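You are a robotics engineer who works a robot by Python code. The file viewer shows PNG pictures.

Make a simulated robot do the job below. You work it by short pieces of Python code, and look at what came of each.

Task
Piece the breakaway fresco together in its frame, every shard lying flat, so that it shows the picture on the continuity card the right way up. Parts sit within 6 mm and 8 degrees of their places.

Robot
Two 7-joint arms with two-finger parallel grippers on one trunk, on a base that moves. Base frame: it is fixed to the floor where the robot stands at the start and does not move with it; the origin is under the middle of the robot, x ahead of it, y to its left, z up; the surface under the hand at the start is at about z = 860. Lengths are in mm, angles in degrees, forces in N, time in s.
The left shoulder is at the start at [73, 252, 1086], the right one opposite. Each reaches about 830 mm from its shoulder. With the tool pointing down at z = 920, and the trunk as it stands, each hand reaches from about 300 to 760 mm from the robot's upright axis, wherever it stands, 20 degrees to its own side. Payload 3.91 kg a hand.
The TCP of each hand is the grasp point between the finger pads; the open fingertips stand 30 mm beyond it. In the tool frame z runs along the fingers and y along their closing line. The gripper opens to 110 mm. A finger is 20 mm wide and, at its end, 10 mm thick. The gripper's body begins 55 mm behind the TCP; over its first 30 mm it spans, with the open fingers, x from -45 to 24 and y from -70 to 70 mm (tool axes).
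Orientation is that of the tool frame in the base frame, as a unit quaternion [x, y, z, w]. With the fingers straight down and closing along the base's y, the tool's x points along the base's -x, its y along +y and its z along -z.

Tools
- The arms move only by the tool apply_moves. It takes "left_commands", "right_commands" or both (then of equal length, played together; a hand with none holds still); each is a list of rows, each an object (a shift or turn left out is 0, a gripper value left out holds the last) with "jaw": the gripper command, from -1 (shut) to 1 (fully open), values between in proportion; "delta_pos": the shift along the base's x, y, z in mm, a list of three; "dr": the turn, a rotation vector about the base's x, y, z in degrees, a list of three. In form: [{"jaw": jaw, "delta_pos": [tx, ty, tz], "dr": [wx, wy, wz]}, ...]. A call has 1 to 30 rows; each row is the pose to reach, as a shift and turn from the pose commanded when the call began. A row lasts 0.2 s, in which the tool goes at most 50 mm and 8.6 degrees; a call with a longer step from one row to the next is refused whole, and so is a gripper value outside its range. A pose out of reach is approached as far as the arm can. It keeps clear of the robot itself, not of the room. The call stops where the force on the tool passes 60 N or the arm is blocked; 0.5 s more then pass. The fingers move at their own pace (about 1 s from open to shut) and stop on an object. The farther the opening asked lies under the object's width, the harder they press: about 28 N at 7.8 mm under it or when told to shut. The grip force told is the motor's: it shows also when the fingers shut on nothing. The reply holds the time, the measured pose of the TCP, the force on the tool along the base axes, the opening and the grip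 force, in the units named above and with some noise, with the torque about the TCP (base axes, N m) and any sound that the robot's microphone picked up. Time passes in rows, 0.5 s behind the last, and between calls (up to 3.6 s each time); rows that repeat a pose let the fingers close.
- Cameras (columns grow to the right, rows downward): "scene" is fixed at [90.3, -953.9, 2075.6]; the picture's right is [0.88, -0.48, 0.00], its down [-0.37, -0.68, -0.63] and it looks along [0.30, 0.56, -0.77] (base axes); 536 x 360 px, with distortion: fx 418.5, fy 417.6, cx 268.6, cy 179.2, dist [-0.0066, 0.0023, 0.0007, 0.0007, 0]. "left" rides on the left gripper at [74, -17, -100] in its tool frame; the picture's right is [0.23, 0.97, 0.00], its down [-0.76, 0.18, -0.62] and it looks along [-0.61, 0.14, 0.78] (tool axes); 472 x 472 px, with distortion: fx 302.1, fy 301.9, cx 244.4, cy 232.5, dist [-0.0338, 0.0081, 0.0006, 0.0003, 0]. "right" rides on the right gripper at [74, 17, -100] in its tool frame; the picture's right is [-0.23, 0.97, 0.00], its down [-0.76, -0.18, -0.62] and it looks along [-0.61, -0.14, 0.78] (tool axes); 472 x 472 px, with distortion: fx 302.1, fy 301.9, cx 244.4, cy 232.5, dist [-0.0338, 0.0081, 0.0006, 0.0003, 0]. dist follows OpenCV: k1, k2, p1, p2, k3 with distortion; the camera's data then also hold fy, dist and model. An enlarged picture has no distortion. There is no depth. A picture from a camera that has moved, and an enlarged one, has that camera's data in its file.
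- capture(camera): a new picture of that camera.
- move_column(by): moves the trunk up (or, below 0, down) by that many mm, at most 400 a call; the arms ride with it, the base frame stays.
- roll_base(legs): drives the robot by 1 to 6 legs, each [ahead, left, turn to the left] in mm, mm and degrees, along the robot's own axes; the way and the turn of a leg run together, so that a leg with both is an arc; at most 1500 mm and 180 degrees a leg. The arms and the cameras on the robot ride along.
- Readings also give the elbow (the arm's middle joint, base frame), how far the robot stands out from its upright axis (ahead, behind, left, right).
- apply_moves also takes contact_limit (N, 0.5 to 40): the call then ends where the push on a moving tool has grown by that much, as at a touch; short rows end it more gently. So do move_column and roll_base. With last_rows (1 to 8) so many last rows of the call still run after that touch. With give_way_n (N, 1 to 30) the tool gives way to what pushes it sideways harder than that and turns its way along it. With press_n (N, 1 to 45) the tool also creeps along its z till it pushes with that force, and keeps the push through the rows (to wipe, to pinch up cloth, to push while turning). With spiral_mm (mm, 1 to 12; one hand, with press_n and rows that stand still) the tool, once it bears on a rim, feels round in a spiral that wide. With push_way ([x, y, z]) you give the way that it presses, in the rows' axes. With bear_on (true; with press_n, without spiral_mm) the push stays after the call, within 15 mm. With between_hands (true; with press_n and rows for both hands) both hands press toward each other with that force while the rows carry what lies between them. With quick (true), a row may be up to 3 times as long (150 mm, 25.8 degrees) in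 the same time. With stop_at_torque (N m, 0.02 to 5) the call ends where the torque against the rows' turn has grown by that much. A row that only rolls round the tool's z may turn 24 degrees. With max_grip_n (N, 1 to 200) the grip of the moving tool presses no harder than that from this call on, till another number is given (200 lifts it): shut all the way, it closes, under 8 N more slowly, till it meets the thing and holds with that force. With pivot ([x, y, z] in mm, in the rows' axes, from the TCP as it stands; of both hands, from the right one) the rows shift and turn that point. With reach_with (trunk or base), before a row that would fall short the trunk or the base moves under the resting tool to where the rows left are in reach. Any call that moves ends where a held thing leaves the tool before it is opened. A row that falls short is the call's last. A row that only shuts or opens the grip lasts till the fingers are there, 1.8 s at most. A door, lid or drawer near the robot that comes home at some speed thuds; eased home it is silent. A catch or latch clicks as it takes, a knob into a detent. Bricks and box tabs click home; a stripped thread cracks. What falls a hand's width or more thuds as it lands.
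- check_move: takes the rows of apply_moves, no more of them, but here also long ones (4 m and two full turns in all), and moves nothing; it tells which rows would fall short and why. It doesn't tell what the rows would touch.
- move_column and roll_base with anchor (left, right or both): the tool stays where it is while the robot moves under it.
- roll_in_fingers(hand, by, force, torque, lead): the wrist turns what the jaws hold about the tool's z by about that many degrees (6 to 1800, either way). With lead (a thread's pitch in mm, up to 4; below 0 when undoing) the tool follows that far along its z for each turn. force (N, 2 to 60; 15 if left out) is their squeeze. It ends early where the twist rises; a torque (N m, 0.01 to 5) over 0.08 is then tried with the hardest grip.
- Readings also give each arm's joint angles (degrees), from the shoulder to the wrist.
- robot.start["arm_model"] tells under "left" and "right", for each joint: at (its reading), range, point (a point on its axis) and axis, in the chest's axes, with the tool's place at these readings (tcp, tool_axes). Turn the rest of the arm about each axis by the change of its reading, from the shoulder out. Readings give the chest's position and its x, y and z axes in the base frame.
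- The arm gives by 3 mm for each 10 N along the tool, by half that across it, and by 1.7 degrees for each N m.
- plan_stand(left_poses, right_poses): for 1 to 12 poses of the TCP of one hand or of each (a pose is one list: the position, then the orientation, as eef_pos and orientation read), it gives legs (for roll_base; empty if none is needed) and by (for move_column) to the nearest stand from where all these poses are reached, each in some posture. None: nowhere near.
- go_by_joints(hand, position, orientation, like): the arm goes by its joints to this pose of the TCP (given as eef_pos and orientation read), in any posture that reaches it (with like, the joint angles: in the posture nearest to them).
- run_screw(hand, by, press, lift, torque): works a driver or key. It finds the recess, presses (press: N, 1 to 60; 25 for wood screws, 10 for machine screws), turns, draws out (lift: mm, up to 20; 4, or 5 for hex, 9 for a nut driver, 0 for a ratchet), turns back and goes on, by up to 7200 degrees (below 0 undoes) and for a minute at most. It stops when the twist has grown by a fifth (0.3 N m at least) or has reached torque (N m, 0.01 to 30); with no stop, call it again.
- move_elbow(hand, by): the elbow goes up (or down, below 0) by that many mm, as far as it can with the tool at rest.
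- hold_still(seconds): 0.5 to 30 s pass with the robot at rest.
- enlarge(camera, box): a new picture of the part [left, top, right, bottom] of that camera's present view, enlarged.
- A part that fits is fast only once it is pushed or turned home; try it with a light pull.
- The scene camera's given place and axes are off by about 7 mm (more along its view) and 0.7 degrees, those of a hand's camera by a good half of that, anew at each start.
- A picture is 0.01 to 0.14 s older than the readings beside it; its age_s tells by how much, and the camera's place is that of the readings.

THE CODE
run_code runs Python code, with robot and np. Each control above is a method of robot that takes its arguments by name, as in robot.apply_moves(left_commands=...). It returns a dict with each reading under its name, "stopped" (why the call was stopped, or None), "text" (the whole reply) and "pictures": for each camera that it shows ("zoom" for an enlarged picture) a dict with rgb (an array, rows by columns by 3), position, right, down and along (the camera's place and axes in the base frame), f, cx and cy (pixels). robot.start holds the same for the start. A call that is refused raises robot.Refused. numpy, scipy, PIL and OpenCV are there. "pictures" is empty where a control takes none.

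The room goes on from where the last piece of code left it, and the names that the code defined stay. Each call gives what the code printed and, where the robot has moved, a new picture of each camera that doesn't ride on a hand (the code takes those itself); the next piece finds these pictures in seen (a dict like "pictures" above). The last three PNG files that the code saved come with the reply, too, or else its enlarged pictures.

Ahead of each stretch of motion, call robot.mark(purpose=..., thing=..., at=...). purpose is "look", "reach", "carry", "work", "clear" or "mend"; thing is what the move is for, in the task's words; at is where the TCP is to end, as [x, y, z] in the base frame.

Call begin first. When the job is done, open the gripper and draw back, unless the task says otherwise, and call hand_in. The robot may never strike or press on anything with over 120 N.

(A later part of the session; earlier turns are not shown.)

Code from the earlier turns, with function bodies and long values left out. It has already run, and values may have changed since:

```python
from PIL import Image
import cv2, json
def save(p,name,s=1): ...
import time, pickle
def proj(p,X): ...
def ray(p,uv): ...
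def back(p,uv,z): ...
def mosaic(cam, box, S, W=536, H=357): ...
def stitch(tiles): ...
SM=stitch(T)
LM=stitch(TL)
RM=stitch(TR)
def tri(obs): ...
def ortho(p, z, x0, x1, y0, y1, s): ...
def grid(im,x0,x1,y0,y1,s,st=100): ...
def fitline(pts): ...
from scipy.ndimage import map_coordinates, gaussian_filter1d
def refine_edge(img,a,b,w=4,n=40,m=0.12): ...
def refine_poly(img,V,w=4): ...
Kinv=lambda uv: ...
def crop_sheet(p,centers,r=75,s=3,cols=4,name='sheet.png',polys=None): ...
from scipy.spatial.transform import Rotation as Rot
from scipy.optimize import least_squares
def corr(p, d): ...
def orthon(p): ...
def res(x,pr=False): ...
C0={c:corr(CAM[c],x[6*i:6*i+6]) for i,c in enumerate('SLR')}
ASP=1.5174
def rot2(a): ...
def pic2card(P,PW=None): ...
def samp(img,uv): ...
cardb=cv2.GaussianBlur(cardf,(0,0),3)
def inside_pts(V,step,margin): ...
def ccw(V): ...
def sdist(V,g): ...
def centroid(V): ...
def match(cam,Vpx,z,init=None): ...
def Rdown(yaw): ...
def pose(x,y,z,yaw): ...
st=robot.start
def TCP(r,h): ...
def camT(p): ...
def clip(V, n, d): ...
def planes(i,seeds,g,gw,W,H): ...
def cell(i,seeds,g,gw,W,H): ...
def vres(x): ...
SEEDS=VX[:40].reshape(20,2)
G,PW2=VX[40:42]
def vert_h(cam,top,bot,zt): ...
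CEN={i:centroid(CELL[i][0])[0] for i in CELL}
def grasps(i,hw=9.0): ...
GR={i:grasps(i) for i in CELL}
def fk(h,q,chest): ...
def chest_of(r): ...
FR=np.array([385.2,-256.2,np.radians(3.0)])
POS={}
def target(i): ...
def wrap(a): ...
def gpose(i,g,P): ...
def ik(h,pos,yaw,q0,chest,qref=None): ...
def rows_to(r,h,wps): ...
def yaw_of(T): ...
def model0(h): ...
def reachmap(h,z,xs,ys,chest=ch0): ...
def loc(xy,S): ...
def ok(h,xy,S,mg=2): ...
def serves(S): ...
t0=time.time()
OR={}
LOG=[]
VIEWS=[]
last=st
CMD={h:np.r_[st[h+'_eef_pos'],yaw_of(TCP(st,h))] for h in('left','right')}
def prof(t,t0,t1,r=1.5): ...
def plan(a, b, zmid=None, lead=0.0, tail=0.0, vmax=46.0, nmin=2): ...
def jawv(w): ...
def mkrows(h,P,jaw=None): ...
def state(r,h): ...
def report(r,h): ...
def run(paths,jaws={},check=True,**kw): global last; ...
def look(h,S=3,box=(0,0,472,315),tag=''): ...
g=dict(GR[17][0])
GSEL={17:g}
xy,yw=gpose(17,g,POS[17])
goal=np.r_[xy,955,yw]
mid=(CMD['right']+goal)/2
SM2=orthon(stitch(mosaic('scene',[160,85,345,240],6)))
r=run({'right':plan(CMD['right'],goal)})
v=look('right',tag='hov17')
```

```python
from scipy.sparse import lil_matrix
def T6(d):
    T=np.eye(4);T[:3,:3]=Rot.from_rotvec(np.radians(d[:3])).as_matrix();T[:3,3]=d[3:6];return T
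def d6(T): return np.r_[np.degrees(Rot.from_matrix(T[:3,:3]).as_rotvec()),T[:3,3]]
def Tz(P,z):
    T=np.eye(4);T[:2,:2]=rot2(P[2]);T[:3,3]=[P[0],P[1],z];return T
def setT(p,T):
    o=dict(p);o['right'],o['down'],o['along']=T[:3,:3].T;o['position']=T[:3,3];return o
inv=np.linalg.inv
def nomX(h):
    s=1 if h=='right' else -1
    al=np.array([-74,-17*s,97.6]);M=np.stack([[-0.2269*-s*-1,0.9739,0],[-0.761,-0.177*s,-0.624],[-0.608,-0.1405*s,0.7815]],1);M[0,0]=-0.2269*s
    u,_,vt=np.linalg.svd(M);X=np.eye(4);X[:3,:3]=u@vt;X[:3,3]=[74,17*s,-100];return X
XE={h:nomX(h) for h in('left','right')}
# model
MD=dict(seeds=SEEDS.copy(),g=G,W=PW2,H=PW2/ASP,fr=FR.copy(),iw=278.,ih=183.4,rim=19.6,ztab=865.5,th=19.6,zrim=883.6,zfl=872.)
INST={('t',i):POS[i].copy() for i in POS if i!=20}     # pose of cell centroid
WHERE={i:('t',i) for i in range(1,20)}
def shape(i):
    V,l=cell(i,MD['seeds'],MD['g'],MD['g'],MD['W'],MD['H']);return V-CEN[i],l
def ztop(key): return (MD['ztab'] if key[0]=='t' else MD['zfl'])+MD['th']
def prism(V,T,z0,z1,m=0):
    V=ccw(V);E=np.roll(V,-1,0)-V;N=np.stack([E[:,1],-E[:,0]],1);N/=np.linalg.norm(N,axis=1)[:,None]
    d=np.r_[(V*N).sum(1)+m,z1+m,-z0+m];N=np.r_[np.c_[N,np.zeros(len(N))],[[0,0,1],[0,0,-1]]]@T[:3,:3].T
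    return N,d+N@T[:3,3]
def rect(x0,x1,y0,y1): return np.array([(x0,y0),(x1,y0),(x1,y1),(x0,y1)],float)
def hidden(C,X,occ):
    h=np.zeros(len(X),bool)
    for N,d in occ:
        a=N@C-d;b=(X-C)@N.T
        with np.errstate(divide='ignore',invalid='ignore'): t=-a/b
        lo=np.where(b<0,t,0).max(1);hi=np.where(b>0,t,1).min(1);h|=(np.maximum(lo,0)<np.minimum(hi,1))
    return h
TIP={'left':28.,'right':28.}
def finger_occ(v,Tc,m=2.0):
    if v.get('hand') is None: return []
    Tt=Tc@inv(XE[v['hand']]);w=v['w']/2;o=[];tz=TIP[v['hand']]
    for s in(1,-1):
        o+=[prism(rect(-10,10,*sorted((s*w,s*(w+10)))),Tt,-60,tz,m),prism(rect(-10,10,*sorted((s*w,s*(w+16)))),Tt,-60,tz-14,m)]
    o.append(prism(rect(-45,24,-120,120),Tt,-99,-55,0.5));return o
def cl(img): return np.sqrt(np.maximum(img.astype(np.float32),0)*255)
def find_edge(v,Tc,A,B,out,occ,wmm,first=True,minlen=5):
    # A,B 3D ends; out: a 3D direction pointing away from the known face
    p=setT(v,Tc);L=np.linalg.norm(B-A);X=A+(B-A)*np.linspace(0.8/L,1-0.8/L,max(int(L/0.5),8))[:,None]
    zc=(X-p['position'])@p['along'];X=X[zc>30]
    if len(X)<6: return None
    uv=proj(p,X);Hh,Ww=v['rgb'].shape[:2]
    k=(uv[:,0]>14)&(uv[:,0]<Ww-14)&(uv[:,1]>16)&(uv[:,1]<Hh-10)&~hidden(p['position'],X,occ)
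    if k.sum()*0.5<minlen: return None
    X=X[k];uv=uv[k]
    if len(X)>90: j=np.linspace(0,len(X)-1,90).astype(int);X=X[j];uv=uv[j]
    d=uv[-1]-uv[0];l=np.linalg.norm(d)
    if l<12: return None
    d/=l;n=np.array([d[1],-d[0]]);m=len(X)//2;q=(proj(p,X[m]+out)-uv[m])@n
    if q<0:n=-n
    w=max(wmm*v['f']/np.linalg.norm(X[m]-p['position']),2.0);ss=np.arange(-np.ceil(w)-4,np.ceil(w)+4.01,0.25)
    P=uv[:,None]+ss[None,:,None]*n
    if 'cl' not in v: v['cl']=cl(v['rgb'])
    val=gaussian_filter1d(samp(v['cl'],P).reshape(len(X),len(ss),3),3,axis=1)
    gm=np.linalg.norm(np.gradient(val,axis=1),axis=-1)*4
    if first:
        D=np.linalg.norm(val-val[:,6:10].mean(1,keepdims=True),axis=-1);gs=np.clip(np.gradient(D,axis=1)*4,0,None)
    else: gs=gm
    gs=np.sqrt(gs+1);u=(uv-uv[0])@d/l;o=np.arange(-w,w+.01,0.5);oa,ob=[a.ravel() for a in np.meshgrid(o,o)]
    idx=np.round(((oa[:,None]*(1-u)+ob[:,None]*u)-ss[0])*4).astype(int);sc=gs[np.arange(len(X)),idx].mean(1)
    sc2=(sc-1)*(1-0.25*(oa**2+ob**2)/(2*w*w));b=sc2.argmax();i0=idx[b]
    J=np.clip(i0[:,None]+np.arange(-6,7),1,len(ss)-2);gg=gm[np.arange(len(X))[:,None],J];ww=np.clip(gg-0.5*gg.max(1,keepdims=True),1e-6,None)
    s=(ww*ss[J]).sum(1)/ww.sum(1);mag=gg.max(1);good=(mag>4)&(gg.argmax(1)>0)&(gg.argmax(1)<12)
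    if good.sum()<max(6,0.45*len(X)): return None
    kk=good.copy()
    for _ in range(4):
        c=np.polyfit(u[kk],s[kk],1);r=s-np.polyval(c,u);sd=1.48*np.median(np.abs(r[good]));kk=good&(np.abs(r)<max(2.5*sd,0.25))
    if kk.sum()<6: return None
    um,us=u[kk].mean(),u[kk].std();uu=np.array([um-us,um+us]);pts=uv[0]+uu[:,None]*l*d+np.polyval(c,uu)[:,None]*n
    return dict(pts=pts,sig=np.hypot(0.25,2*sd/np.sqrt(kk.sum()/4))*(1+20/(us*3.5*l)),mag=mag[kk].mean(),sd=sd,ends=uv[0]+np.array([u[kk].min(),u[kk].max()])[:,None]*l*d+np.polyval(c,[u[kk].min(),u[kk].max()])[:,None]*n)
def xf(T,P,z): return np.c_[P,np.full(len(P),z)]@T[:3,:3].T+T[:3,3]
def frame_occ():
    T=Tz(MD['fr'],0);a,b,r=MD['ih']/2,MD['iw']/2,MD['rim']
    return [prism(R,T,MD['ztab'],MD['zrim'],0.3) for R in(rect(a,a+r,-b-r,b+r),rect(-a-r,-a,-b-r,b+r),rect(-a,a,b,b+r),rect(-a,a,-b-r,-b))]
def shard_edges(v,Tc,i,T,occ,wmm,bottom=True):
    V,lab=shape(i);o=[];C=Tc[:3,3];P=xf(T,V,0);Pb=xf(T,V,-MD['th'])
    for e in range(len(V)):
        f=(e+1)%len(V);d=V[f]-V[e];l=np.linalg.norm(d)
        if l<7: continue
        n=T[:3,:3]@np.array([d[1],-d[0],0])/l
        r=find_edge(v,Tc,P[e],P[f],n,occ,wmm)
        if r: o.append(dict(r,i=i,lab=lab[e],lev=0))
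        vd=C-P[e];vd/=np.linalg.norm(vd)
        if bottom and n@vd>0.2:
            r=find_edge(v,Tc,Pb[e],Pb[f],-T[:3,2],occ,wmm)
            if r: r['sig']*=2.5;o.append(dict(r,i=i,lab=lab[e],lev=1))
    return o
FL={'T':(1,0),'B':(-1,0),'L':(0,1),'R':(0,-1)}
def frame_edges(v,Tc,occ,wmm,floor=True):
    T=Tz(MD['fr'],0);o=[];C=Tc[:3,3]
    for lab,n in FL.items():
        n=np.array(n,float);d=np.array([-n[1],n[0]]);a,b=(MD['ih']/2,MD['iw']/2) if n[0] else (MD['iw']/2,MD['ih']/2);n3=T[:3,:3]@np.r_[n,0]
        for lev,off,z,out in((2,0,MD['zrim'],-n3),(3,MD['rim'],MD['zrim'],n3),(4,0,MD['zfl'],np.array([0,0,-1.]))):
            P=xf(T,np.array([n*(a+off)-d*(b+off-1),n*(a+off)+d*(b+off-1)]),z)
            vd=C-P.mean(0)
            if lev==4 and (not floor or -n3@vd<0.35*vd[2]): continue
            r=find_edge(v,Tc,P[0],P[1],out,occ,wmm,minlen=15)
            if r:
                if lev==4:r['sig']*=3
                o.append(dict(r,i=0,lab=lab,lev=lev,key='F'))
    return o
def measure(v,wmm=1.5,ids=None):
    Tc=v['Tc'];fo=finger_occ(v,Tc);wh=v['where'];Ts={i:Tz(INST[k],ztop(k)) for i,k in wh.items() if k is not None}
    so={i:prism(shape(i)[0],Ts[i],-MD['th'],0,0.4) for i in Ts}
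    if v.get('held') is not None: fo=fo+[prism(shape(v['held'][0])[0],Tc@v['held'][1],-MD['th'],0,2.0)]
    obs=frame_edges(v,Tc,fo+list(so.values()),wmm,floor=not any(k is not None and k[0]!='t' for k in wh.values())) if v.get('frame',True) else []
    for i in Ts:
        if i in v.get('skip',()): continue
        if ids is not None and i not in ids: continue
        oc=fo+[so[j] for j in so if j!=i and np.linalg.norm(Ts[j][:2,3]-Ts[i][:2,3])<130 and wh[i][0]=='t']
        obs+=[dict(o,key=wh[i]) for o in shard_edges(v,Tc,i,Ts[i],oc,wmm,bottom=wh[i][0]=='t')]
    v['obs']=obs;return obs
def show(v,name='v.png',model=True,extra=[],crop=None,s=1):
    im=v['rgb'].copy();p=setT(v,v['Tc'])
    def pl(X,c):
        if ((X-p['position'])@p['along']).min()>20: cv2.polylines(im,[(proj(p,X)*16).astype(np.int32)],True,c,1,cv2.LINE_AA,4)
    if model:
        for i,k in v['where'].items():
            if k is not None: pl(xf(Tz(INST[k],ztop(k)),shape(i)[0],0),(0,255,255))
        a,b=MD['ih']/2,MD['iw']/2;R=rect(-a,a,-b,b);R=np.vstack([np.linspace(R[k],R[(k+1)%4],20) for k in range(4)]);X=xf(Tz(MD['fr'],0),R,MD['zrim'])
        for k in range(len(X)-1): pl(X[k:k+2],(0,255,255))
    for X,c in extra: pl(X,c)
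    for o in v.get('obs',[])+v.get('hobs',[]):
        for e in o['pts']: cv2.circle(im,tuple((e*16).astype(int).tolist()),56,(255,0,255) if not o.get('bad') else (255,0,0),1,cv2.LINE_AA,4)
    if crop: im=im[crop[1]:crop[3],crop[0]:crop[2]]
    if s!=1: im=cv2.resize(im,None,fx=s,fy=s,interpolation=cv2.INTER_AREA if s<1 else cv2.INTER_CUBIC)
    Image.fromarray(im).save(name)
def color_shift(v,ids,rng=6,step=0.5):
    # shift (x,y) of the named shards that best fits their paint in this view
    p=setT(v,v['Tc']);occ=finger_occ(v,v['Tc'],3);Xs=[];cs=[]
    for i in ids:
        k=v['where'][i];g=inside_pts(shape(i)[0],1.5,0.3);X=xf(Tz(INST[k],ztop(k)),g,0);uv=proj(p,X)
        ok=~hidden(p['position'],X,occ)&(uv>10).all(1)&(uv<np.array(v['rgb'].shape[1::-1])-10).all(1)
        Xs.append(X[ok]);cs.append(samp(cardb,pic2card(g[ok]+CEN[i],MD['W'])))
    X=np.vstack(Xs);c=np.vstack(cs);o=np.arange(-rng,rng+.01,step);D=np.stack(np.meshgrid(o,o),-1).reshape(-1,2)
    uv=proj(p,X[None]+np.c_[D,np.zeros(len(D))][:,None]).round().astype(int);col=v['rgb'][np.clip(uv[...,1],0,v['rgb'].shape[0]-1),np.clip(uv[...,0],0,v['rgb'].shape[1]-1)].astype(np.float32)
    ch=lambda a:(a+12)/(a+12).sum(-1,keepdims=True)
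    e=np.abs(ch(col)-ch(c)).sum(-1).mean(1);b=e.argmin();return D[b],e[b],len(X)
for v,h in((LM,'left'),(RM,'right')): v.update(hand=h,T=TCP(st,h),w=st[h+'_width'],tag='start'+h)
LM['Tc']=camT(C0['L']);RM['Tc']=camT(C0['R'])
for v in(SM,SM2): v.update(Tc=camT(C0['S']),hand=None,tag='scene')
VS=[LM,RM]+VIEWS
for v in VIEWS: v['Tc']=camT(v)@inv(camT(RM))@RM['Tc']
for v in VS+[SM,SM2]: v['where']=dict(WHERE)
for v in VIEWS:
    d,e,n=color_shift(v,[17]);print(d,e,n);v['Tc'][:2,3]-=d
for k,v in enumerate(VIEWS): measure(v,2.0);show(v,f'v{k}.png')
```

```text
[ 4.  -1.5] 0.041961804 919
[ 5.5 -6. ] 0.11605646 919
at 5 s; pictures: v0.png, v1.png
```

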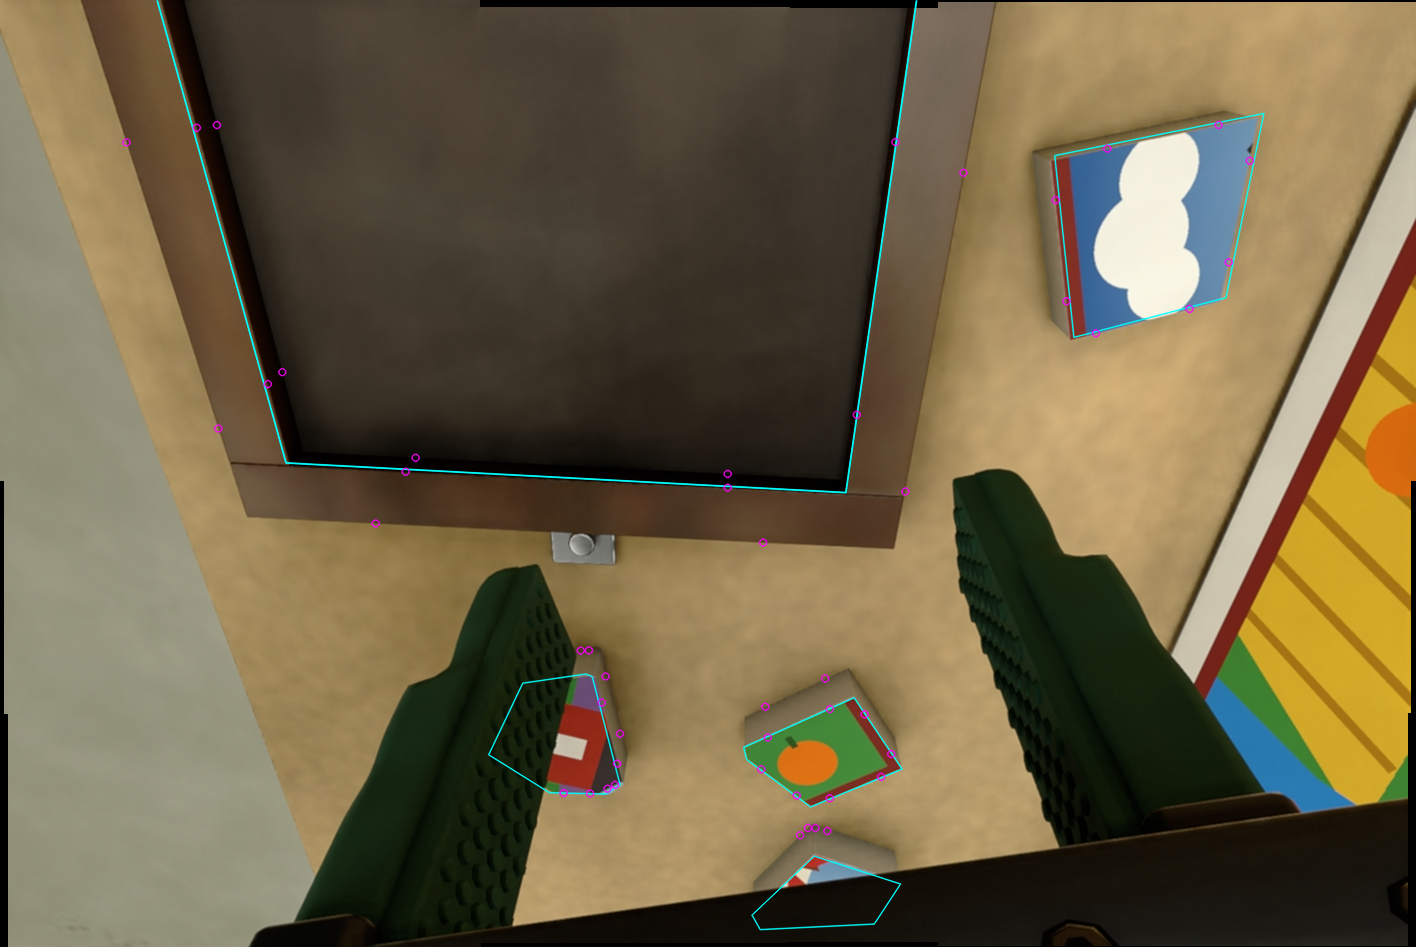

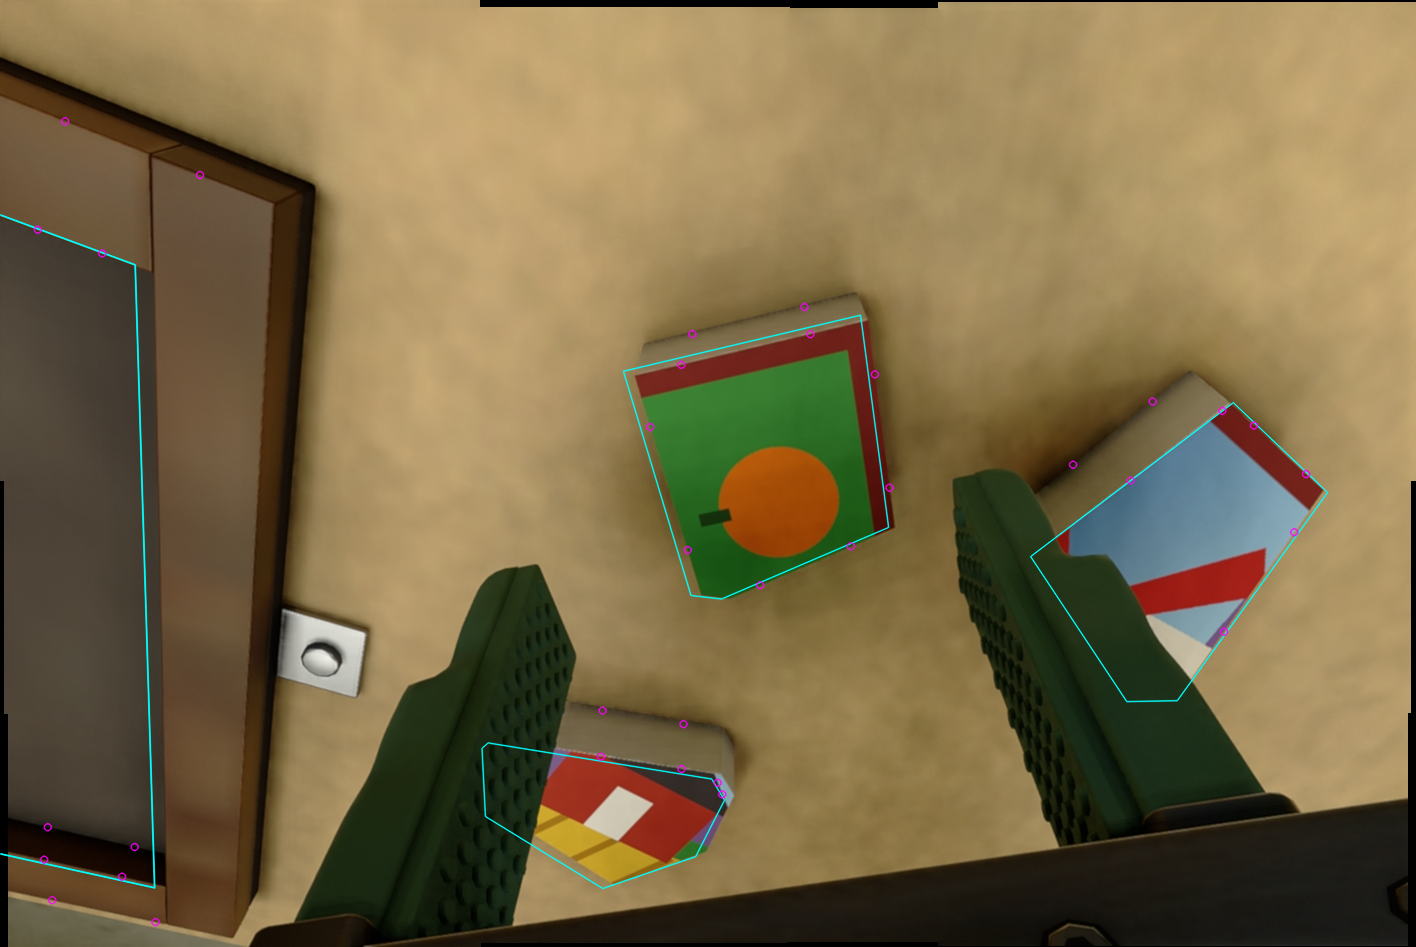

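```python
SM['skip']=(7,8,9,10,12,13,11);SM2['skip']=(9,12,16,1,2,3,4,5,6,15,14);SM['frame']=SM2['frame']=False
FING={'right':[(RM,-1,1,(553,780)),(RM,-1,-1,(616.5,899)),(RM,1,1,(1458,595)),(RM,1,-1,(1453,737)),(VIEWS[0],-1,1,(539,564)),(VIEWS[0],-1,-1,(576.5,657)),(VIEWS[0],1,1,(953,479))],
      'left':[(LM,-1,1,(552,588)),(LM,-1,-1,(551,733)),(LM,1,1,(1435,781)),(LM,1,-1,(1369,898))]}
SC=[SM,SM2];PRI=dict(t=1.0,r=0.2,src='T');FW=[9.7]
WN=np.array([FL[k] for k in 'TBLR'],float)
def edge_index(o):
    return (o['i']-1 if o['i'] else 0, 'TBLR'.index(o['lab'])+20 if isinstance(o['lab'],str) else o['lab']-1)
def rv2m(d): return Rot.from_rotvec(np.radians(d)).as_matrix()
def BA(views,free_model=True,free_views=None,free_inst=None,free_x=True,verbose=True,it=12):
    allv=views;obs=[(vi,o) for vi,v in enumerate(allv) for o in v.get('obs',[])]
    ks=sorted({o['key'] for _,o in obs if o['key']!='F'},key=str);kix={k:j+1 for j,k in enumerate(ks)};kix['F']=0
    hv=[v for v in allv if v['hand']];slot=[0 if not v['hand'] else 1+[id(u) for u in hv].index(id(v)) for v in allv]
    T0=np.array([SM['Tc']]+[v['Tc'] for v in hv]);nv=len(T0)
    names=['g','W','H','iw','ih','rim','ztab','th','zrim','zfl']
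    x0=np.r_[MD['seeds'].ravel(),[MD[k] for k in names],np.zeros(12),TIP['left'],TIP['right'],FW[0],MD['fr'],np.ravel([INST[k] for k in ks]),np.zeros(6*nv)]
    oI=65;oV=oI+3*(len(ks)+1);free=np.zeros(len(x0),bool)
    if free_model: free[:50]=True;free[oI:oI+3]=True
    if free_x: free[50:65]=True
    for k in ks:
        if free_inst is None or k in free_inst: free[oI+3*kix[k]:oI+3*kix[k]+3]=True
    for j in range(nv):
        if (free_views is None and (j>0 or any(not v['hand'] for v in allv))) or (free_views is not None and j>0 and any(hv[j-1] is u for u in free_views)): free[oV+6*j:oV+6*j+6]=True
    vi=np.array([slot[a] for a,_ in obs]);oi=np.array([kix[o['key']] for _,o in obs]);ei=np.array([edge_index(o) for _,o in obs]);lev=np.array([o['lev'] for _,o in obs])
    ontab=np.array([o['key']!='F' and o['key'][0]=='t' for _,o in obs]);isF=oi==0;wall=ei[:,1]>=20
    nrm=np.array([np.c_[(o['pts']-[allv[a]['cx'],allv[a]['cy']])/allv[a]['f'],[1,1]] for a,o in obs]);wt=np.array([allv[a]['f']/o['sig']/(1.5 if not allv[a]['hand'] else 1) for a,o in obs])
    cen=np.array([CEN[o['i']] if o['i'] else np.zeros(2) for _,o in obs]);X0={h:XE[h].copy() for h in XE};sd0=MD['seeds'].copy()
    src=np.array([v['T'] if PRI['src']=='T' else camT(v)@inv(nomX(v['hand'])) for v in hv]);hx=np.array([0 if v['hand']=='left' else 1 for v in hv]);NX=[nomX('left'),nomX('right')]
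    pw=np.array([v.get('pw',1.) for v in hv]);S0=camT(SM)
    def unpack(x):
        D=x[oV:].reshape(-1,6);T=T0.copy();T[:,:3,:3]=rv2m(D[:,:3])@T0[:,:3,:3];T[:,:3,3]+=D[:,3:]
        return T,[X0['left']@T6(x[50:56]),X0['right']@T6(x[56:62])]
    def f(y,split=False):
        x=x0.copy();x[free]=y;S=x[:40].reshape(20,2);g,W,H,iw,ih,rim,ztab,th,zrim,zfl=x[40:50];T,X=unpack(x);P=x[oI:oV].reshape(-1,3)[oi]
        a=S[ei[:,0]];b=S[np.minimum(ei[:,1],19)];n=b-a;n/=np.maximum(np.linalg.norm(n,axis=1),1e-9)[:,None];d=(n*(a+b)).sum(1)/2-g
        nw=WN[np.maximum(ei[:,1]-20,0)];ax=np.abs(nw[:,0])
        n=np.where(wall[:,None],nw,n);d=np.where(wall,np.where(isF,(ax*ih+(1-ax)*iw)/2+(lev==3)*rim,(ax*H+(1-ax)*W)/2-g),d)-(n*cen).sum(1)
        z=np.where(isF,np.where(lev==4,zfl,zrim),np.where(ontab,ztab,zfl)+th*(lev==0))
        c,s=np.cos(P[:,2]),np.sin(P[:,2]);N=np.stack([c*n[:,0]-s*n[:,1],s*n[:,0]+c*n[:,1]],1)
        A=np.c_[P[:,:2]+N*d[:,None],z]-T[vi,:3,3];m=np.cross(A,np.c_[-N[:,1],N[:,0],np.zeros(len(N))]);m=np.einsum('nij,ni->nj',T[vi,:3,:3],m)
        r=np.einsum('nkj,nj->nk',nrm,m)/np.linalg.norm(m[:,:2],axis=1)[:,None]*wt[:,None]
        E=inv(src)@T[1:]@inv(np.array(X))[hx];pe=np.c_[np.degrees(Rot.from_matrix(E[:,:3,:3]).as_rotvec()),E[:,:3,3]]
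        fr_=[]
        for j,h in enumerate(('left','right')):
            Xi=inv(X[j])
            for v,sy,sx,uv in FING[h]:
                q=Xi@[sx*x[64],sy*v['w']/2,x[62+j],1];fr_+=list((q[:2]/q[2]*v['f']+[v['cx'],v['cy']]-uv)/2.5)
        pr=np.r_[(pe/np.r_[[PRI['r']]*3,[PRI['t']]*3]*pw[:,None]).ravel(),np.ravel([d6(inv(NX[j])@X[j])/[.5,.5,.5,4,4,4] for j in(0,1)]),(x[62:64]-30)/0.1,(x[64]-9.8)/0.3,fr_,
                 d6(inv(S0)@T[0])/[1,1,1,12,12,12],(S-SEEDS).ravel()/5,(W/H-ASP)/0.004,(g-0.66)/0.5,(W-iw)/3,(H-ih)/3,(th-20)/1,(zrim-zfl-12)/1,(zfl-ztab-6)/1,(x[oI:oV]-x0[oI:oV])/np.tile([5,5,.1],len(ks)+1)]
        if split: return r,pe,np.array(fr_)*2.5
        rr=np.sqrt((r*r).sum(1,keepdims=True)+1e-12)
        return np.r_[(r*np.sqrt(8*np.log1p(rr*rr/8))/rr).ravel(),pr]
    y=x0[free].copy();lam=1e-4;eps=np.full(len(x0),1e-4);eps[oI+2:oV:3]=1e-6;eps=eps[free];r=f(y)
    for k in range(it):
        J=np.stack([(f(y+np.eye(1,len(y),j)[0]*eps[j])-r)/eps[j] for j in range(len(y))],1);Hs=J.T@J;gr=J.T@r;c0=r@r
        for _ in range(8):
            dy=-np.linalg.solve(Hs+lam*np.diag(np.diag(Hs)+1e-9),gr);rn=f(y+dy)
            if rn@rn<c0: y=y+dy;r=rn;lam=max(lam/10,1e-10);break
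            lam*=10
        if c0-r@r<0.02:break
    x=x0.copy();x[free]=y;T,X=unpack(x);er,pe,fe=f(y,True);sd=np.zeros(len(x0));sd[free]=np.sqrt(np.abs(np.diag(inv(Hs+1e-9*np.eye(len(y))))))
    MD['seeds']=x[:40].reshape(20,2);MD.update(zip(names,x[40:50]));MD['fr']=x[oI:oI+3];XE['left'],XE['right']=X;TIP['left'],TIP['right'],FW[0]=x[62:65]
    for k in ks: INST[k]=x[oI+3*kix[k]:oI+3*kix[k]+3]
    for v in SC:v['Tc']=T[0]
    for j,v in enumerate(hv): v['Tc']=T[j+1];v['pe']=pe[j];v['sd']=sd[oV+6*(j+1):oV+6*(j+2)]
    for (a,o),e in zip(obs,er): o['res']=e;o['bad']=np.abs(e).max()>4
    if verbose:
        print('n',len(obs),'bad',sum(o['bad'] for _,o in obs),'med',np.median(np.abs(er)).round(2),'cost',round(r@r))
        if free_model: print({k:f'{MD[k]:.2f}±{sd[40+j]:.2f}' for j,k in enumerate(names)},'fr',MD['fr'][:2].round(2),np.degrees(MD['fr'][2]).round(2))
        if free_x: print('XE',[np.r_[d6(inv(NX[j])@X[j])[:3],X[j][:3,3]].round(2).tolist() for j in(0,1)],'tip',x[62:65].round(2),'fing',np.abs(fe).max().round(1))
        if verbose>1:
            for v in hv: print(v['tag'],v['pe'].round(2),len(v['obs']),sum(o['bad'] for o in v['obs']))
for v in VS+SC: measure(v,2.0 if v is VIEWS[1] else 1.5)
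t0=time.time();BA(VS+SC,verbose=2,it=25)
for v in VS+SC: measure(v,0.9)
BA(VS+SC,verbose=2,it=25);print(time.time()-t0)
PRI['src']='C';BA(VS+SC,verbose=2,it=25)
show(VIEWS[1],'v1.png')
```

```text
n 246 bad 7 med 0.34 cost 387
{'g': '0.52±0.08', 'W': '278.04±0.92', 'H': '183.65±0.71', 'iw': '280.08±0.47', 'ih': '185.10±0.31', 'rim': '19.90±0.05', 'ztab': '858.94±0.77', 'th': '19.70±0.10', 'zrim': '877.47±0.76', 'zfl': '866.28±0.78'} fr [ 384.24 -259.67] 3.02
XE [[-0.04, -0.29, -0.36, 72.31, -18.85, -98.06], [-0.28, -0.04, -0.21, 73.1, 14.31, -95.45]] tip [29.99 30.    9.56] fing 3.4
startleft [ 0.08 -0.02  0.02  0.   -1.49 -0.42] 54 2
startright [ 0.22 -0.01 -0.01  0.16  0.16  0.56] 49 1
mid17 [ 0.07 -0.16 -0.03  1.77  0.54 -0.25] 23 1
hov17 [-0.21  0.19 -0.01  0.4  -0.37  0.15] 17 2
n 260 bad 4 med 0.33 cost 290
{'g': '0.58±0.08', 'W': '278.97±0.88', 'H': '184.32±0.67', 'iw': '280.43±0.46', 'ih': '185.40±0.30', 'rim': '19.90±0.05', 'ztab': '858.15±0.77', 'th': '19.92±0.09', 'zrim': '877.11±0.75', 'zfl': '865.87±0.77'} fr [ 384.12 -259.97] 3.0
XE [[-0.04, -0.26, -0.35, 72.28, -18.92, -98.06], [-0.31, -0.05, -0.21, 73.13, 14.34, -95.38]] tip [29.99 30.    9.56] fing 3.3
startleft [ 0.06 -0.02  0.02 -0.03 -1.24 -0.5 ] 55 1
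startright [0.21 0.02 0.01 0.35 0.01 0.39] 51 1
mid17 [ 0.08 -0.11 -0.01  1.45  0.42 -0.29] 22 0
hov17 [-0.23  0.1  -0.06  0.14  0.27  0.44] 23 2
6.313152313232422
n 260 bad 4 med 0.32 cost 294
{'g': '0.59±0.08', 'W': '278.96±0.88', 'H': '184.32±0.67', 'iw': '280.35±0.46', 'ih': '185.34±0.30', 'rim': '19.89±0.05', 'ztab': '858.32±0.77', 'th': '19.92±0.09', 'zrim': '877.24±0.75', 'zfl': '866.01±0.77'} fr [ 385.59 -260.81] 3.03
XE [[-0.19, -0.26, -0.36, 72.55, -18.99, -97.73], [-0.31, -0.03, -0.21, 73.29, 14.31, -95.56]] tip [30.   29.99  9.57] fing 3.5
startleft [ 0.05 -0.05  0.02 -0.11 -0.92  0.28] 55 1
startright [ 0.14  0.04 -0.04  1.37  0.68  0.65] 51 1
mid17 [-0.03 -0.07 -0.06  1.52 -0.35 -0.56] 22 0
hov17 [-0.06  0.07  0.05  0.75  0.93 -0.34] 23 2
at 5 s; pictures: v1.png
```

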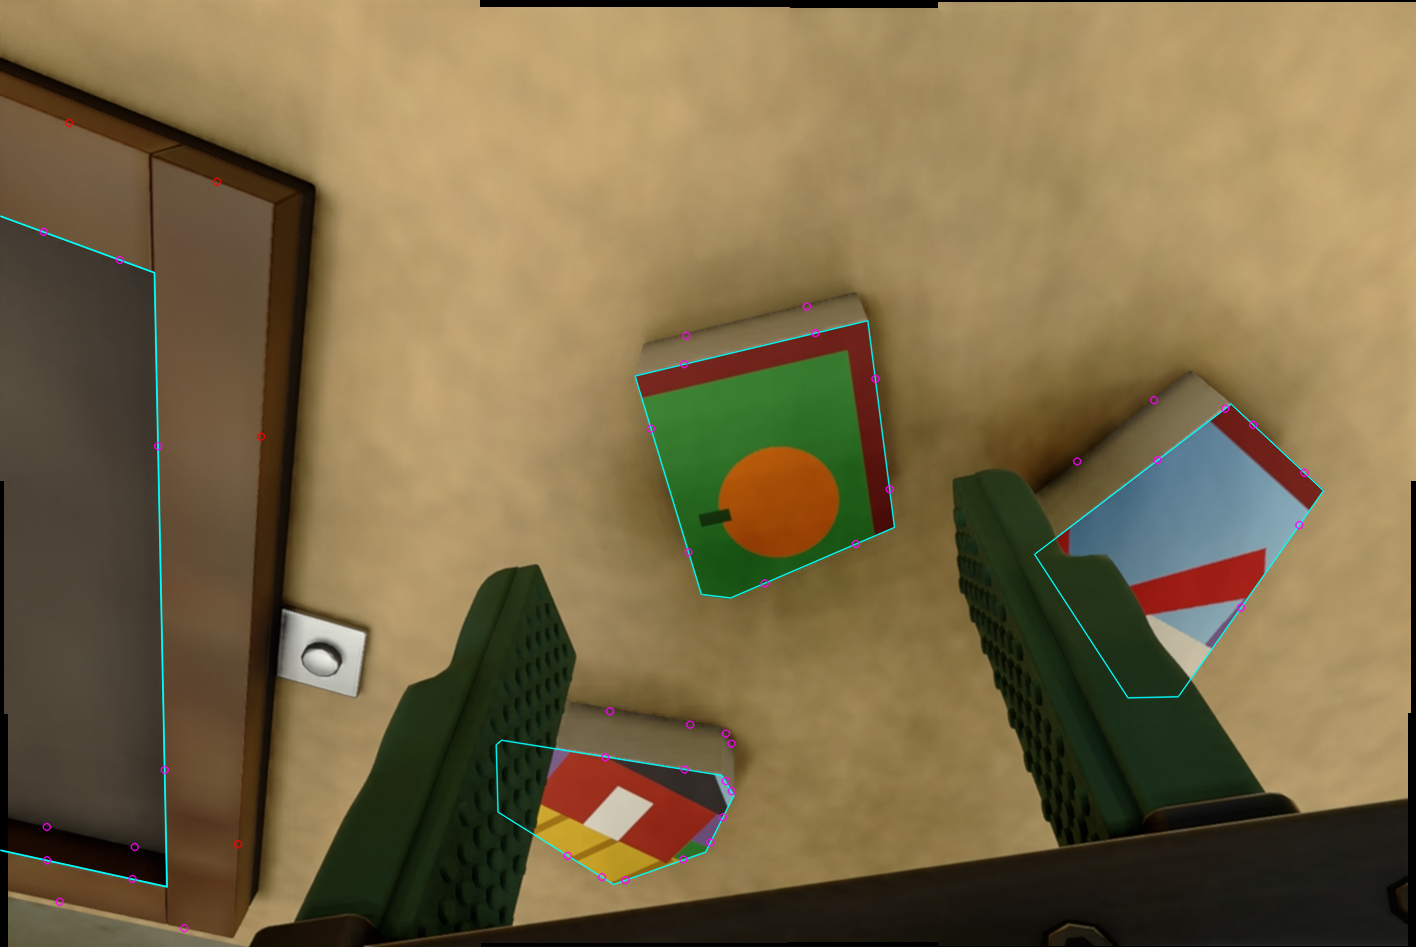

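```python
PRI['src']='T';BA(VS+SC,verbose=1,it=25)
def tool_of(v): return v['Tc']@inv(XE[v['hand']])
def st4(T,h):
    y=yaw_of(T);return np.r_[T[:3,3],CMD[h][3]+wrap(y-CMD[h][3])]
def grasp_goal(i,v,depth=7.):
    h=v['hand'];k=WHERE[i];xy,yw=gpose(i,GSEL[i],INST[k]);cur=st4(tool_of(v),h)
    yw=cur[3]+(yw-cur[3]+90)%180-90
    d=np.r_[xy,ztop(k)+TIP[h]-depth,yw]-cur;return d
def descend(h,d,n=None):
    # sideways part first, blending into the way down
    a=CMD[h];N=n or max(3,int(np.ceil(abs(d[2])/14))+1);t=np.arange(1,N+1.)
    u=prof(t,0,max(2,N-2),1);w=prof(t,0,N,1.5)
    P=a+d*u[:,None];P[:,2]=a[2]+d[2]*w;return P
d=grasp_goal(17,VIEWS[1]);print(d.round(2),np.degrees(tool_of(VIEWS[1])[:2,2]).round(2))
P=descend('right',d);robot.mark(purpose='reach',thing='shard with the pumpkin on green',at=P[-1,:3].tolist())
P=np.vstack([P,P[-1:],P[-1:],P[-1:]])
r=run({'right':P},{'right':[None]*(len(P)-2)+[39,39]})
v=look('right',tag='grip17');save(v,'v.png')
```

```text
n 260 bad 4 med 0.33 cost 291
{'g': '0.59±0.08', 'W': '279.22±0.88', 'H': '184.50±0.67', 'iw': '280.61±0.46', 'ih': '185.52±0.30', 'rim': '19.91±0.05', 'ztab': '857.94±0.77', 'th': '19.93±0.09', 'zrim': '876.90±0.75', 'zfl': '865.66±0.77'} fr [ 384.32 -260.12] 2.97
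XE [[-0.04, -0.27, -0.34, 72.26, -18.9, -98.04], [-0.31, -0.07, -0.2, 73.11, 14.39, -95.36]] tip [29.99 30.    9.56] fing 3.2
[ -0.55  -5.96 -53.12   0.06] [ 0.08 -0.06]
right t 7.3 stop None pose [ 496.6  -512.9   901.1  -142.44] err [-0.05 -0.07 -0.78 -0.08] tilt [-0.07 -0.15] w 44.4 gf 16.8 F [0.5, -0.1, -0.4] q [131, 74, -101, 90, -87, 89, -22]
    right joints allow a turn about the tool's z of: [190.0, -150.0]
at 7 s; pictures: scene, v.png
```

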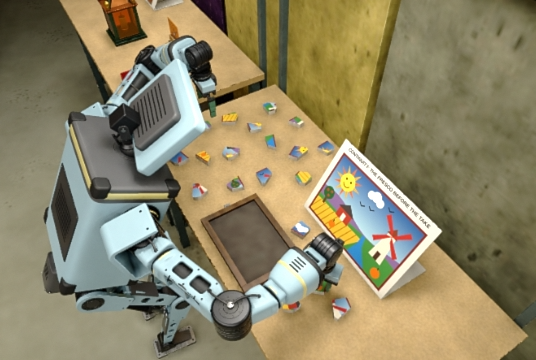

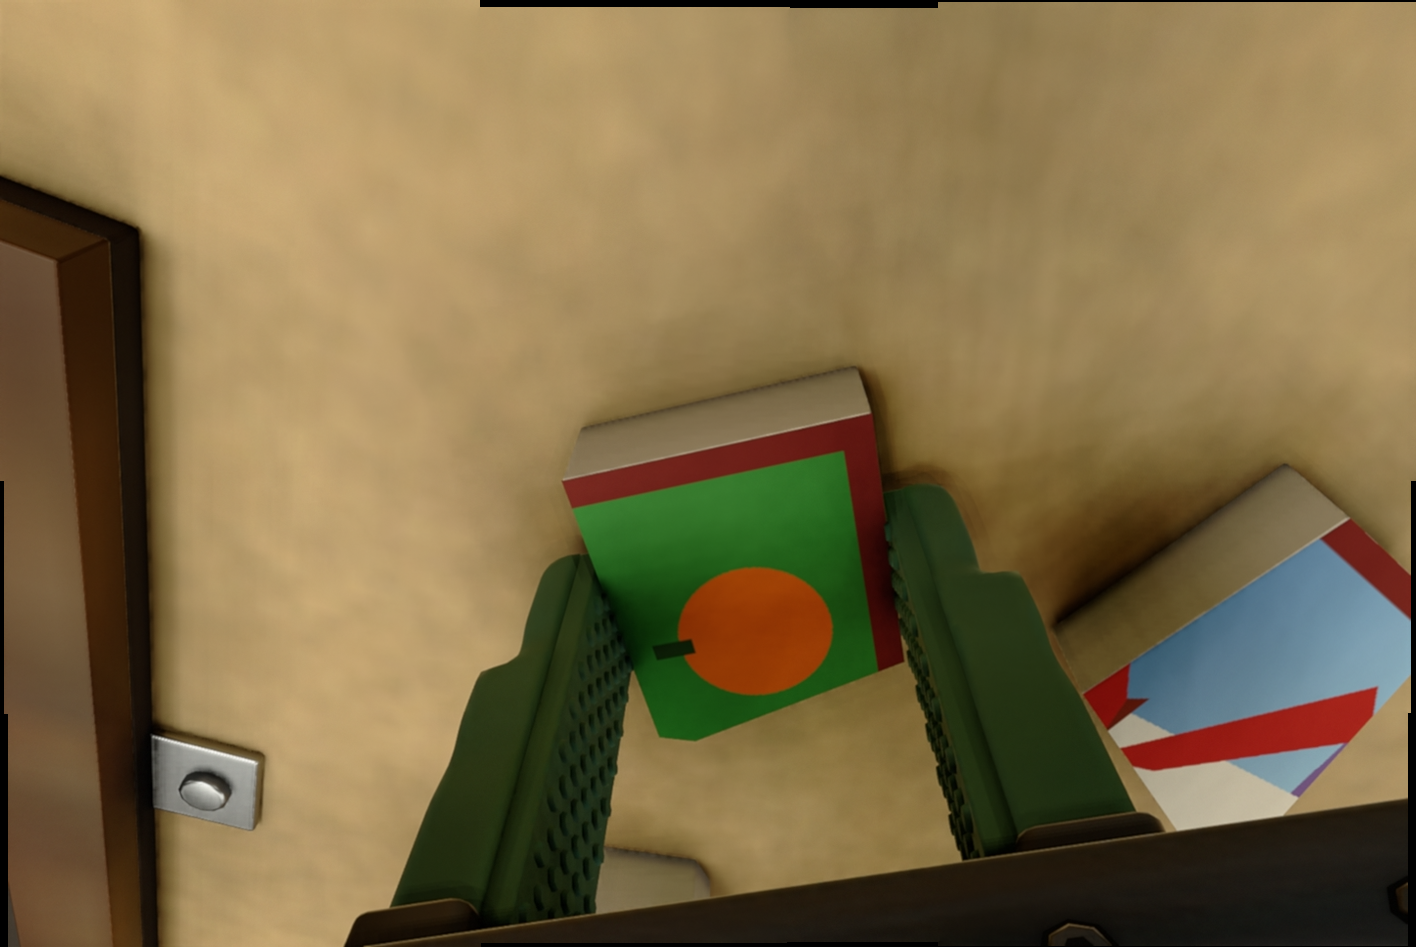

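```python
def fit_held(v,i,H0,ws=(1.5,0.7),pri=(1.0,1.5),verbose=True):
    # H: shard (top face, centroid) in camera axes
    H=H0.copy();V,lab=shape(i);Tc=v['Tc'];fo=finger_occ(v,Tc,1.2)
    for w in ws:
        obs=shard_edges(v,Tc,i,Tc@H,fo,w)
        for o in obs:
            if o['lev']==1:o['sig']/=1.5
        def f(d,sp=False):
            T=H0@T6(d);r=[]
            for o in obs:
                e=lab.index(o['lab']);P=xf(T,V[[e,(e+1)%len(V)]],-MD['th']*o['lev']);m=np.cross(P[0],P[1])
                r.append(np.c_[(o['pts']-[v['cx'],v['cy']])/v['f'],[1,1]]@m/np.linalg.norm(m[:2])*v['f']/o['sig'])
            r=np.array(r)
            if sp:return r
            rr=np.sqrt((r*r).sum(1,keepdims=True)+1e-12)
            return np.r_[(r*np.sqrt(8*np.log1p(rr*rr/8))/rr).ravel(),d[:2]/pri[0],d[2]/5,d[3:5]/4,d[5]/pri[1]]
        s=least_squares(f,d6(inv(H0)@H));H=H0@T6(s.x)
    er=f(s.x,True)
    for o,e in zip(obs,er):o['res']=e;o['bad']=np.abs(e).max()>4
    v['hobs']=obs;v['held']=(i,H);Tt=XE[v['hand']]@H
    if verbose: print('held',i,'n',len(obs),'maxres',np.abs(er).max().round(1),'change',s.x.round(2),'sd',np.sqrt(np.diag(inv(s.jac.T@s.jac))).round(2),'depth',round(TIP[v['hand']]-Tt[2,3],2),'tilt in tool',np.degrees(Tt[:2,2]).round(2))
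    return H
def newview(h,tag,**kw):
    v=look(h,tag=tag,**kw);v['Tc']=v['T']@XE[h];v['where']=dict(WHERE);return v
def show_held(v,name='v.png',**kw):
    i,H=v['held'];V=shape(i)[0];T=v['Tc']@H
    show(v,name,extra=[(xf(T,V,0),(255,255,0)),(xf(T,V,-MD['th']),(255,128,0))],**kw)
VIEWS.pop();v=newview('right','grip17');v['where'][17]=None
H=fit_held(v,17,inv(v['Tc'])@Tz(INST['t',17],ztop(('t',17))));HELD={'right':(17,H)}
measure(v,1.2);BA([v],False,[v],[],False,verbose=2);print('shard in world',(v['Tc']@H)[:3,3].round(2),np.degrees((v['Tc']@H)[:2,2]).round(2),INST['t',17].round(2),ztop(('t',17)))
show_held(v);VS.append(v);WHERE[17]=None
```

```text
held 17 n 3 maxres 13.3 change [ 0. -0.  0.  0. -0. -0.] sd [0.71 0.91 0.37 0.17 0.56 1.46] depth 6.77 tilt in tool [-0.15  0.07]
n 4 bad 0 med 0.16 cost 18
grip17 [-0.04  0.03 -0.02 -0.01  0.8   0.08] 4 0
shard in world [ 496.58 -514.18  877.79] [-0.05  0.02] [ 496.08 -513.53   -4.06] 877.8714015373104
at 7 s; pictures: v.png
```

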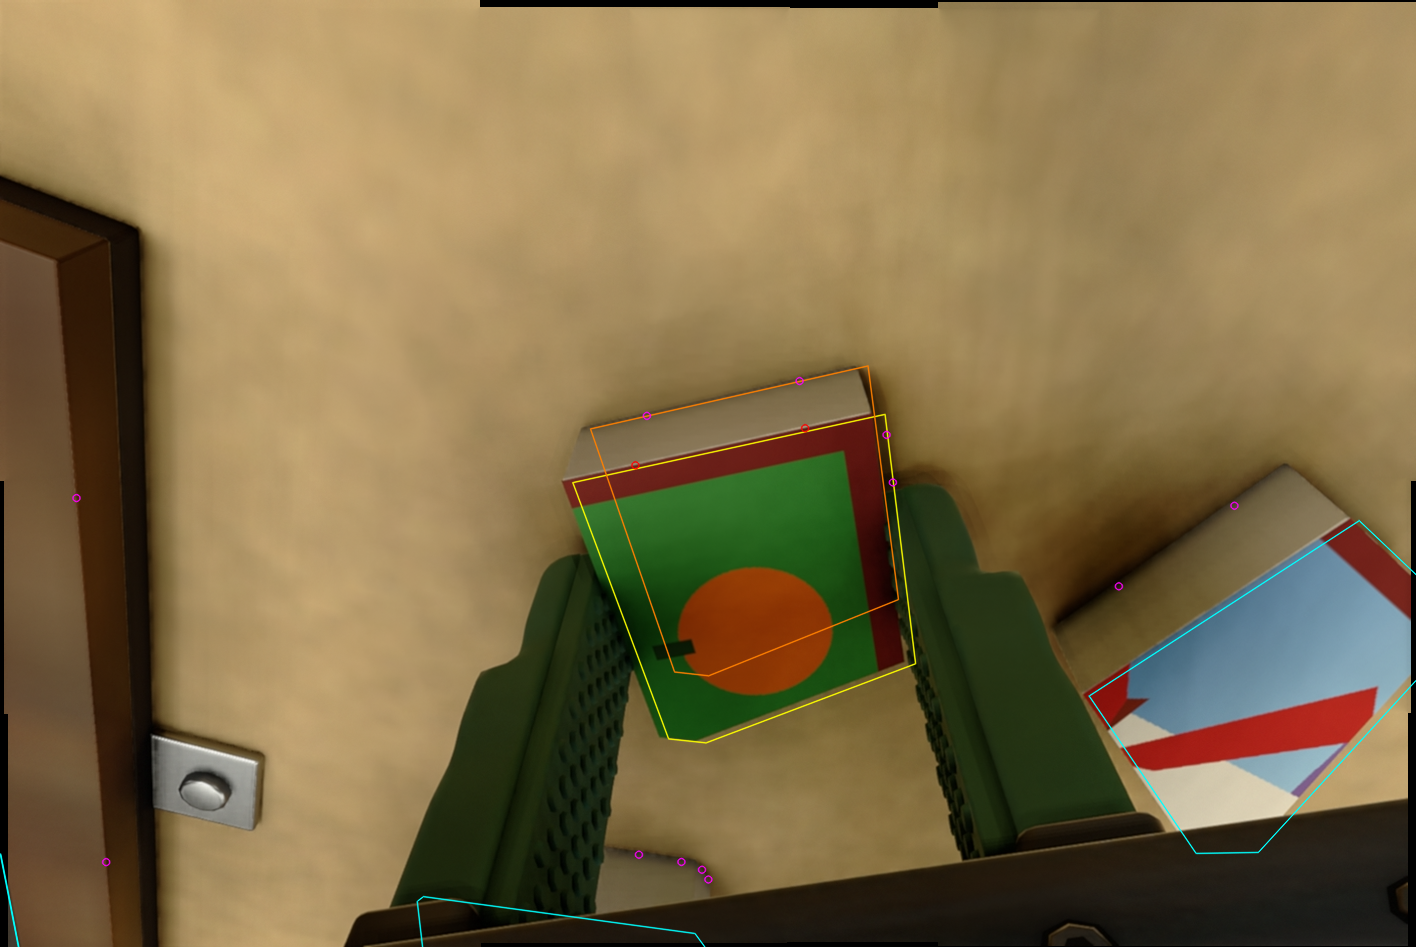

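```python
def lm(f,x,it=30):
    x=np.array(x,float);r=f(x);lam=1e-4
    for k in range(it):
        J=np.stack([(f(x+np.eye(len(x))[j]*1e-4)-r)/1e-4 for j in range(len(x))],1);Hs=J.T@J;c0=r@r
        for _ in range(10):
            dx=-np.linalg.solve(Hs+lam*np.diag(np.diag(Hs)+1e-9),J.T@r);rn=f(x+dx)
            if rn@rn<c0:x=x+dx;r=rn;lam/=10;break
            lam*=10
        if c0-r@r<1e-3:break
    return x,Hs
def color_pose(v,i,T,rng=4,angs=(0,),step=0.5):
    p=setT(v,v['Tc']);occ=finger_occ(v,v['Tc'],3);g=inside_pts(shape(i)[0],1.3,0.2);X=xf(T,g,0);uv=proj(p,X)
    ok=~hidden(p['position'],X,occ)&(uv>10).all(1)&(uv<np.array(v['rgb'].shape[1::-1])-10).all(1);g=g[ok]
    if len(g)<60: return T,9
    c=samp(cardb,pic2card(g+CEN[i],MD['W']));o=np.arange(-rng,rng+.01,step);D=np.stack(np.meshgrid(o,o),-1).reshape(-1,2);ch=lambda a:(a+12)/(a+12).sum(-1,keepdims=True);best=(9,T)
    for a in angs:
        Ta=T@T6([0,0,a,0,0,0]);uv=proj(p,xf(Ta,g,0)[None]+(D@Ta[:3,:2].T)[:,None]).round().astype(int)
        col=v['rgb'][np.clip(uv[...,1],0,v['rgb'].shape[0]-1),np.clip(uv[...,0],0,v['rgb'].shape[1]-1)].astype(np.float32)
        e=np.abs(ch(col)-ch(c)).sum(-1).mean(1);b=e.argmin()
        if e[b]<best[0]:best=(e[b],Ta@T6([0,0,0,*D[b],0]))
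    return best[1],best[0]
def fit_held(v,i,H0,ws=(1.3,0.7),pri=(1.0,1.0),verbose=True,angs=(-4,-2,0,2,4)):
    V,lab=shape(i);Tc=v['Tc'];fo=finger_occ(v,Tc,1.2)
    H=inv(Tc)@color_pose(v,i,Tc@H0,angs=angs)[0] if angs else H0.copy()
    for w in ws:
        obs=shard_edges(v,Tc,i,Tc@H,fo,w)
        for o in obs:
            if o['lev']==1:o['sig']/=1.5
        def f(d,sp=False):
            T=H0@T6(d);r=[]
            for o in obs:
                e=lab.index(o['lab']);P=xf(T,V[[e,(e+1)%len(V)]],-MD['th']*o['lev']);m=np.cross(P[0],P[1])
                r.append(np.c_[(o['pts']-[v['cx'],v['cy']])/v['f'],[1,1]]@m/np.linalg.norm(m[:2])*v['f']/o['sig'])
            r=np.array(r)
            if sp:return r
            rr=np.sqrt((r*r).sum(1,keepdims=True)+1e-12);k=rob[0]
            return np.r_[(r*np.sqrt(k*np.log1p(rr*rr/k))/rr).ravel(),d[:2]/pri[0],d[2]/8,d[3:5]/5,d[5]/pri[1]]
        rob=[200];x,Hs=lm(f,d6(inv(H0)@H));rob=[8];x,Hs=lm(f,x);H=H0@T6(x)
    er=f(x,True)
    for o,e in zip(obs,er):o['res']=e;o['bad']=np.abs(e).max()>4
    v['hobs']=obs;v['held']=(i,H);Tt=XE[v['hand']]@H
    if verbose: print('held',i,'n',len(obs),'res',np.abs(er).max(1).round(1),'change',x.round(2),'sd',np.sqrt(np.diag(inv(Hs))).round(2),'depth',round(TIP[v['hand']]-Tt[2,3],2),'xy',Tt[:2,3].round(2),'tilt in tool',np.degrees(Tt[:2,2]).round(2))
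    return H
v['held']=None;v['Tc']=v['T']@XE['right'];H0=inv(v['Tc'])@Tz(INST['t',17],ztop(('t',17)))
H=fit_held(v,17,H0);HELD={'right':(17,H)}
d,e,n=color_shift(v,[19]);print(d,e,n);v['Tc'][:2,3]-=d
measure(v,1.2);BA([v],False,[v],[],False,verbose=2);print('shard in world',(v['Tc']@H)[:3,3].round(2),np.degrees((v['Tc']@H)[:2,2]).round(2),INST['t',17].round(2),ztop(('t',17)))
show_held(v)
for u in VS[1:]:
    print(u['tag'],'cam(BA)-given',(u['Tc'][:3,3]-u['position']).round(2),'tool(BA)-read',(tool_of(u)[:3,3]-u['T'][:3,3]).round(2),'tool(BA)-cmd',(st4(tool_of(u),'right')-u['cmd']).round(2) if 'cmd' in u else '', 'given-read',(u['position']-(u['T']@[74,17,-100,1])[:3]).round(2))
print([l for l in last['text'].split('\n') if l.startswith(('robot x','chest'))])
```

```text
held 17 n 5 res [0.8 0.3 6.6 0.5 0.3] change [-0.15 -0.14 -0.06  1.68 -0.24 -0.74] sd [0.13 0.22 0.07 0.03 0.07 0.12] depth 6.03 xy [-0.49 -1.54] tilt in tool [-0.3   0.21]
[-0.5  2.5] 0.04354172 789
n 6 bad 0 med 0.3 cost 24
grip17 [-0.1   0.13  0.01  0.11  1.44 -1.07] 6 0
shard in world [ 496.28 -513.11  878.19] [-0.2 -0.2] [ 496.08 -513.53   -4.06] 877.8714015373104
startright cam(BA)-given [-1.86 -0.92 -5.08] tool(BA)-read [-0.19 -0.09 -0.34] tool(BA)-cmd  given-read [ 2.6  -1.4   0.07]
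mid17 cam(BA)-given [-4.68  0.48 -3.98] tool(BA)-read [0.09 1.34 0.3 ] tool(BA)-cmd [-0.16  1.73  0.2   0.17] given-read [ 2.63 -0.57 -0.54]
hov17 cam(BA)-given [-2.54  1.52 -4.08] tool(BA)-read [ 0.47 -0.44 -0.5 ] tool(BA)-cmd [-0.13 -1.27 -1.   -0.2 ] given-read [ 0.3  -0.14 -0.86]
grip17 cam(BA)-given [-2.56  2.51 -3.74] tool(BA)-read [ 0.96 -1.07  1.07] tool(BA)-cmd [ 0.92 -1.14  0.29 -0.1 ] given-read [ 0.95 -2.08  0.37]
['robot x, y, heading: [-3.5, -2.3, -0.0]', 'chest position: [57.0, 0.4, 1095.3]', 'chest axes: [[0.8583, 0.0, -0.5131], [0.0, 1.0, 0.0], [0.5131, 0.0, 0.8583]]']
at 7 s; pictures: v.png
```

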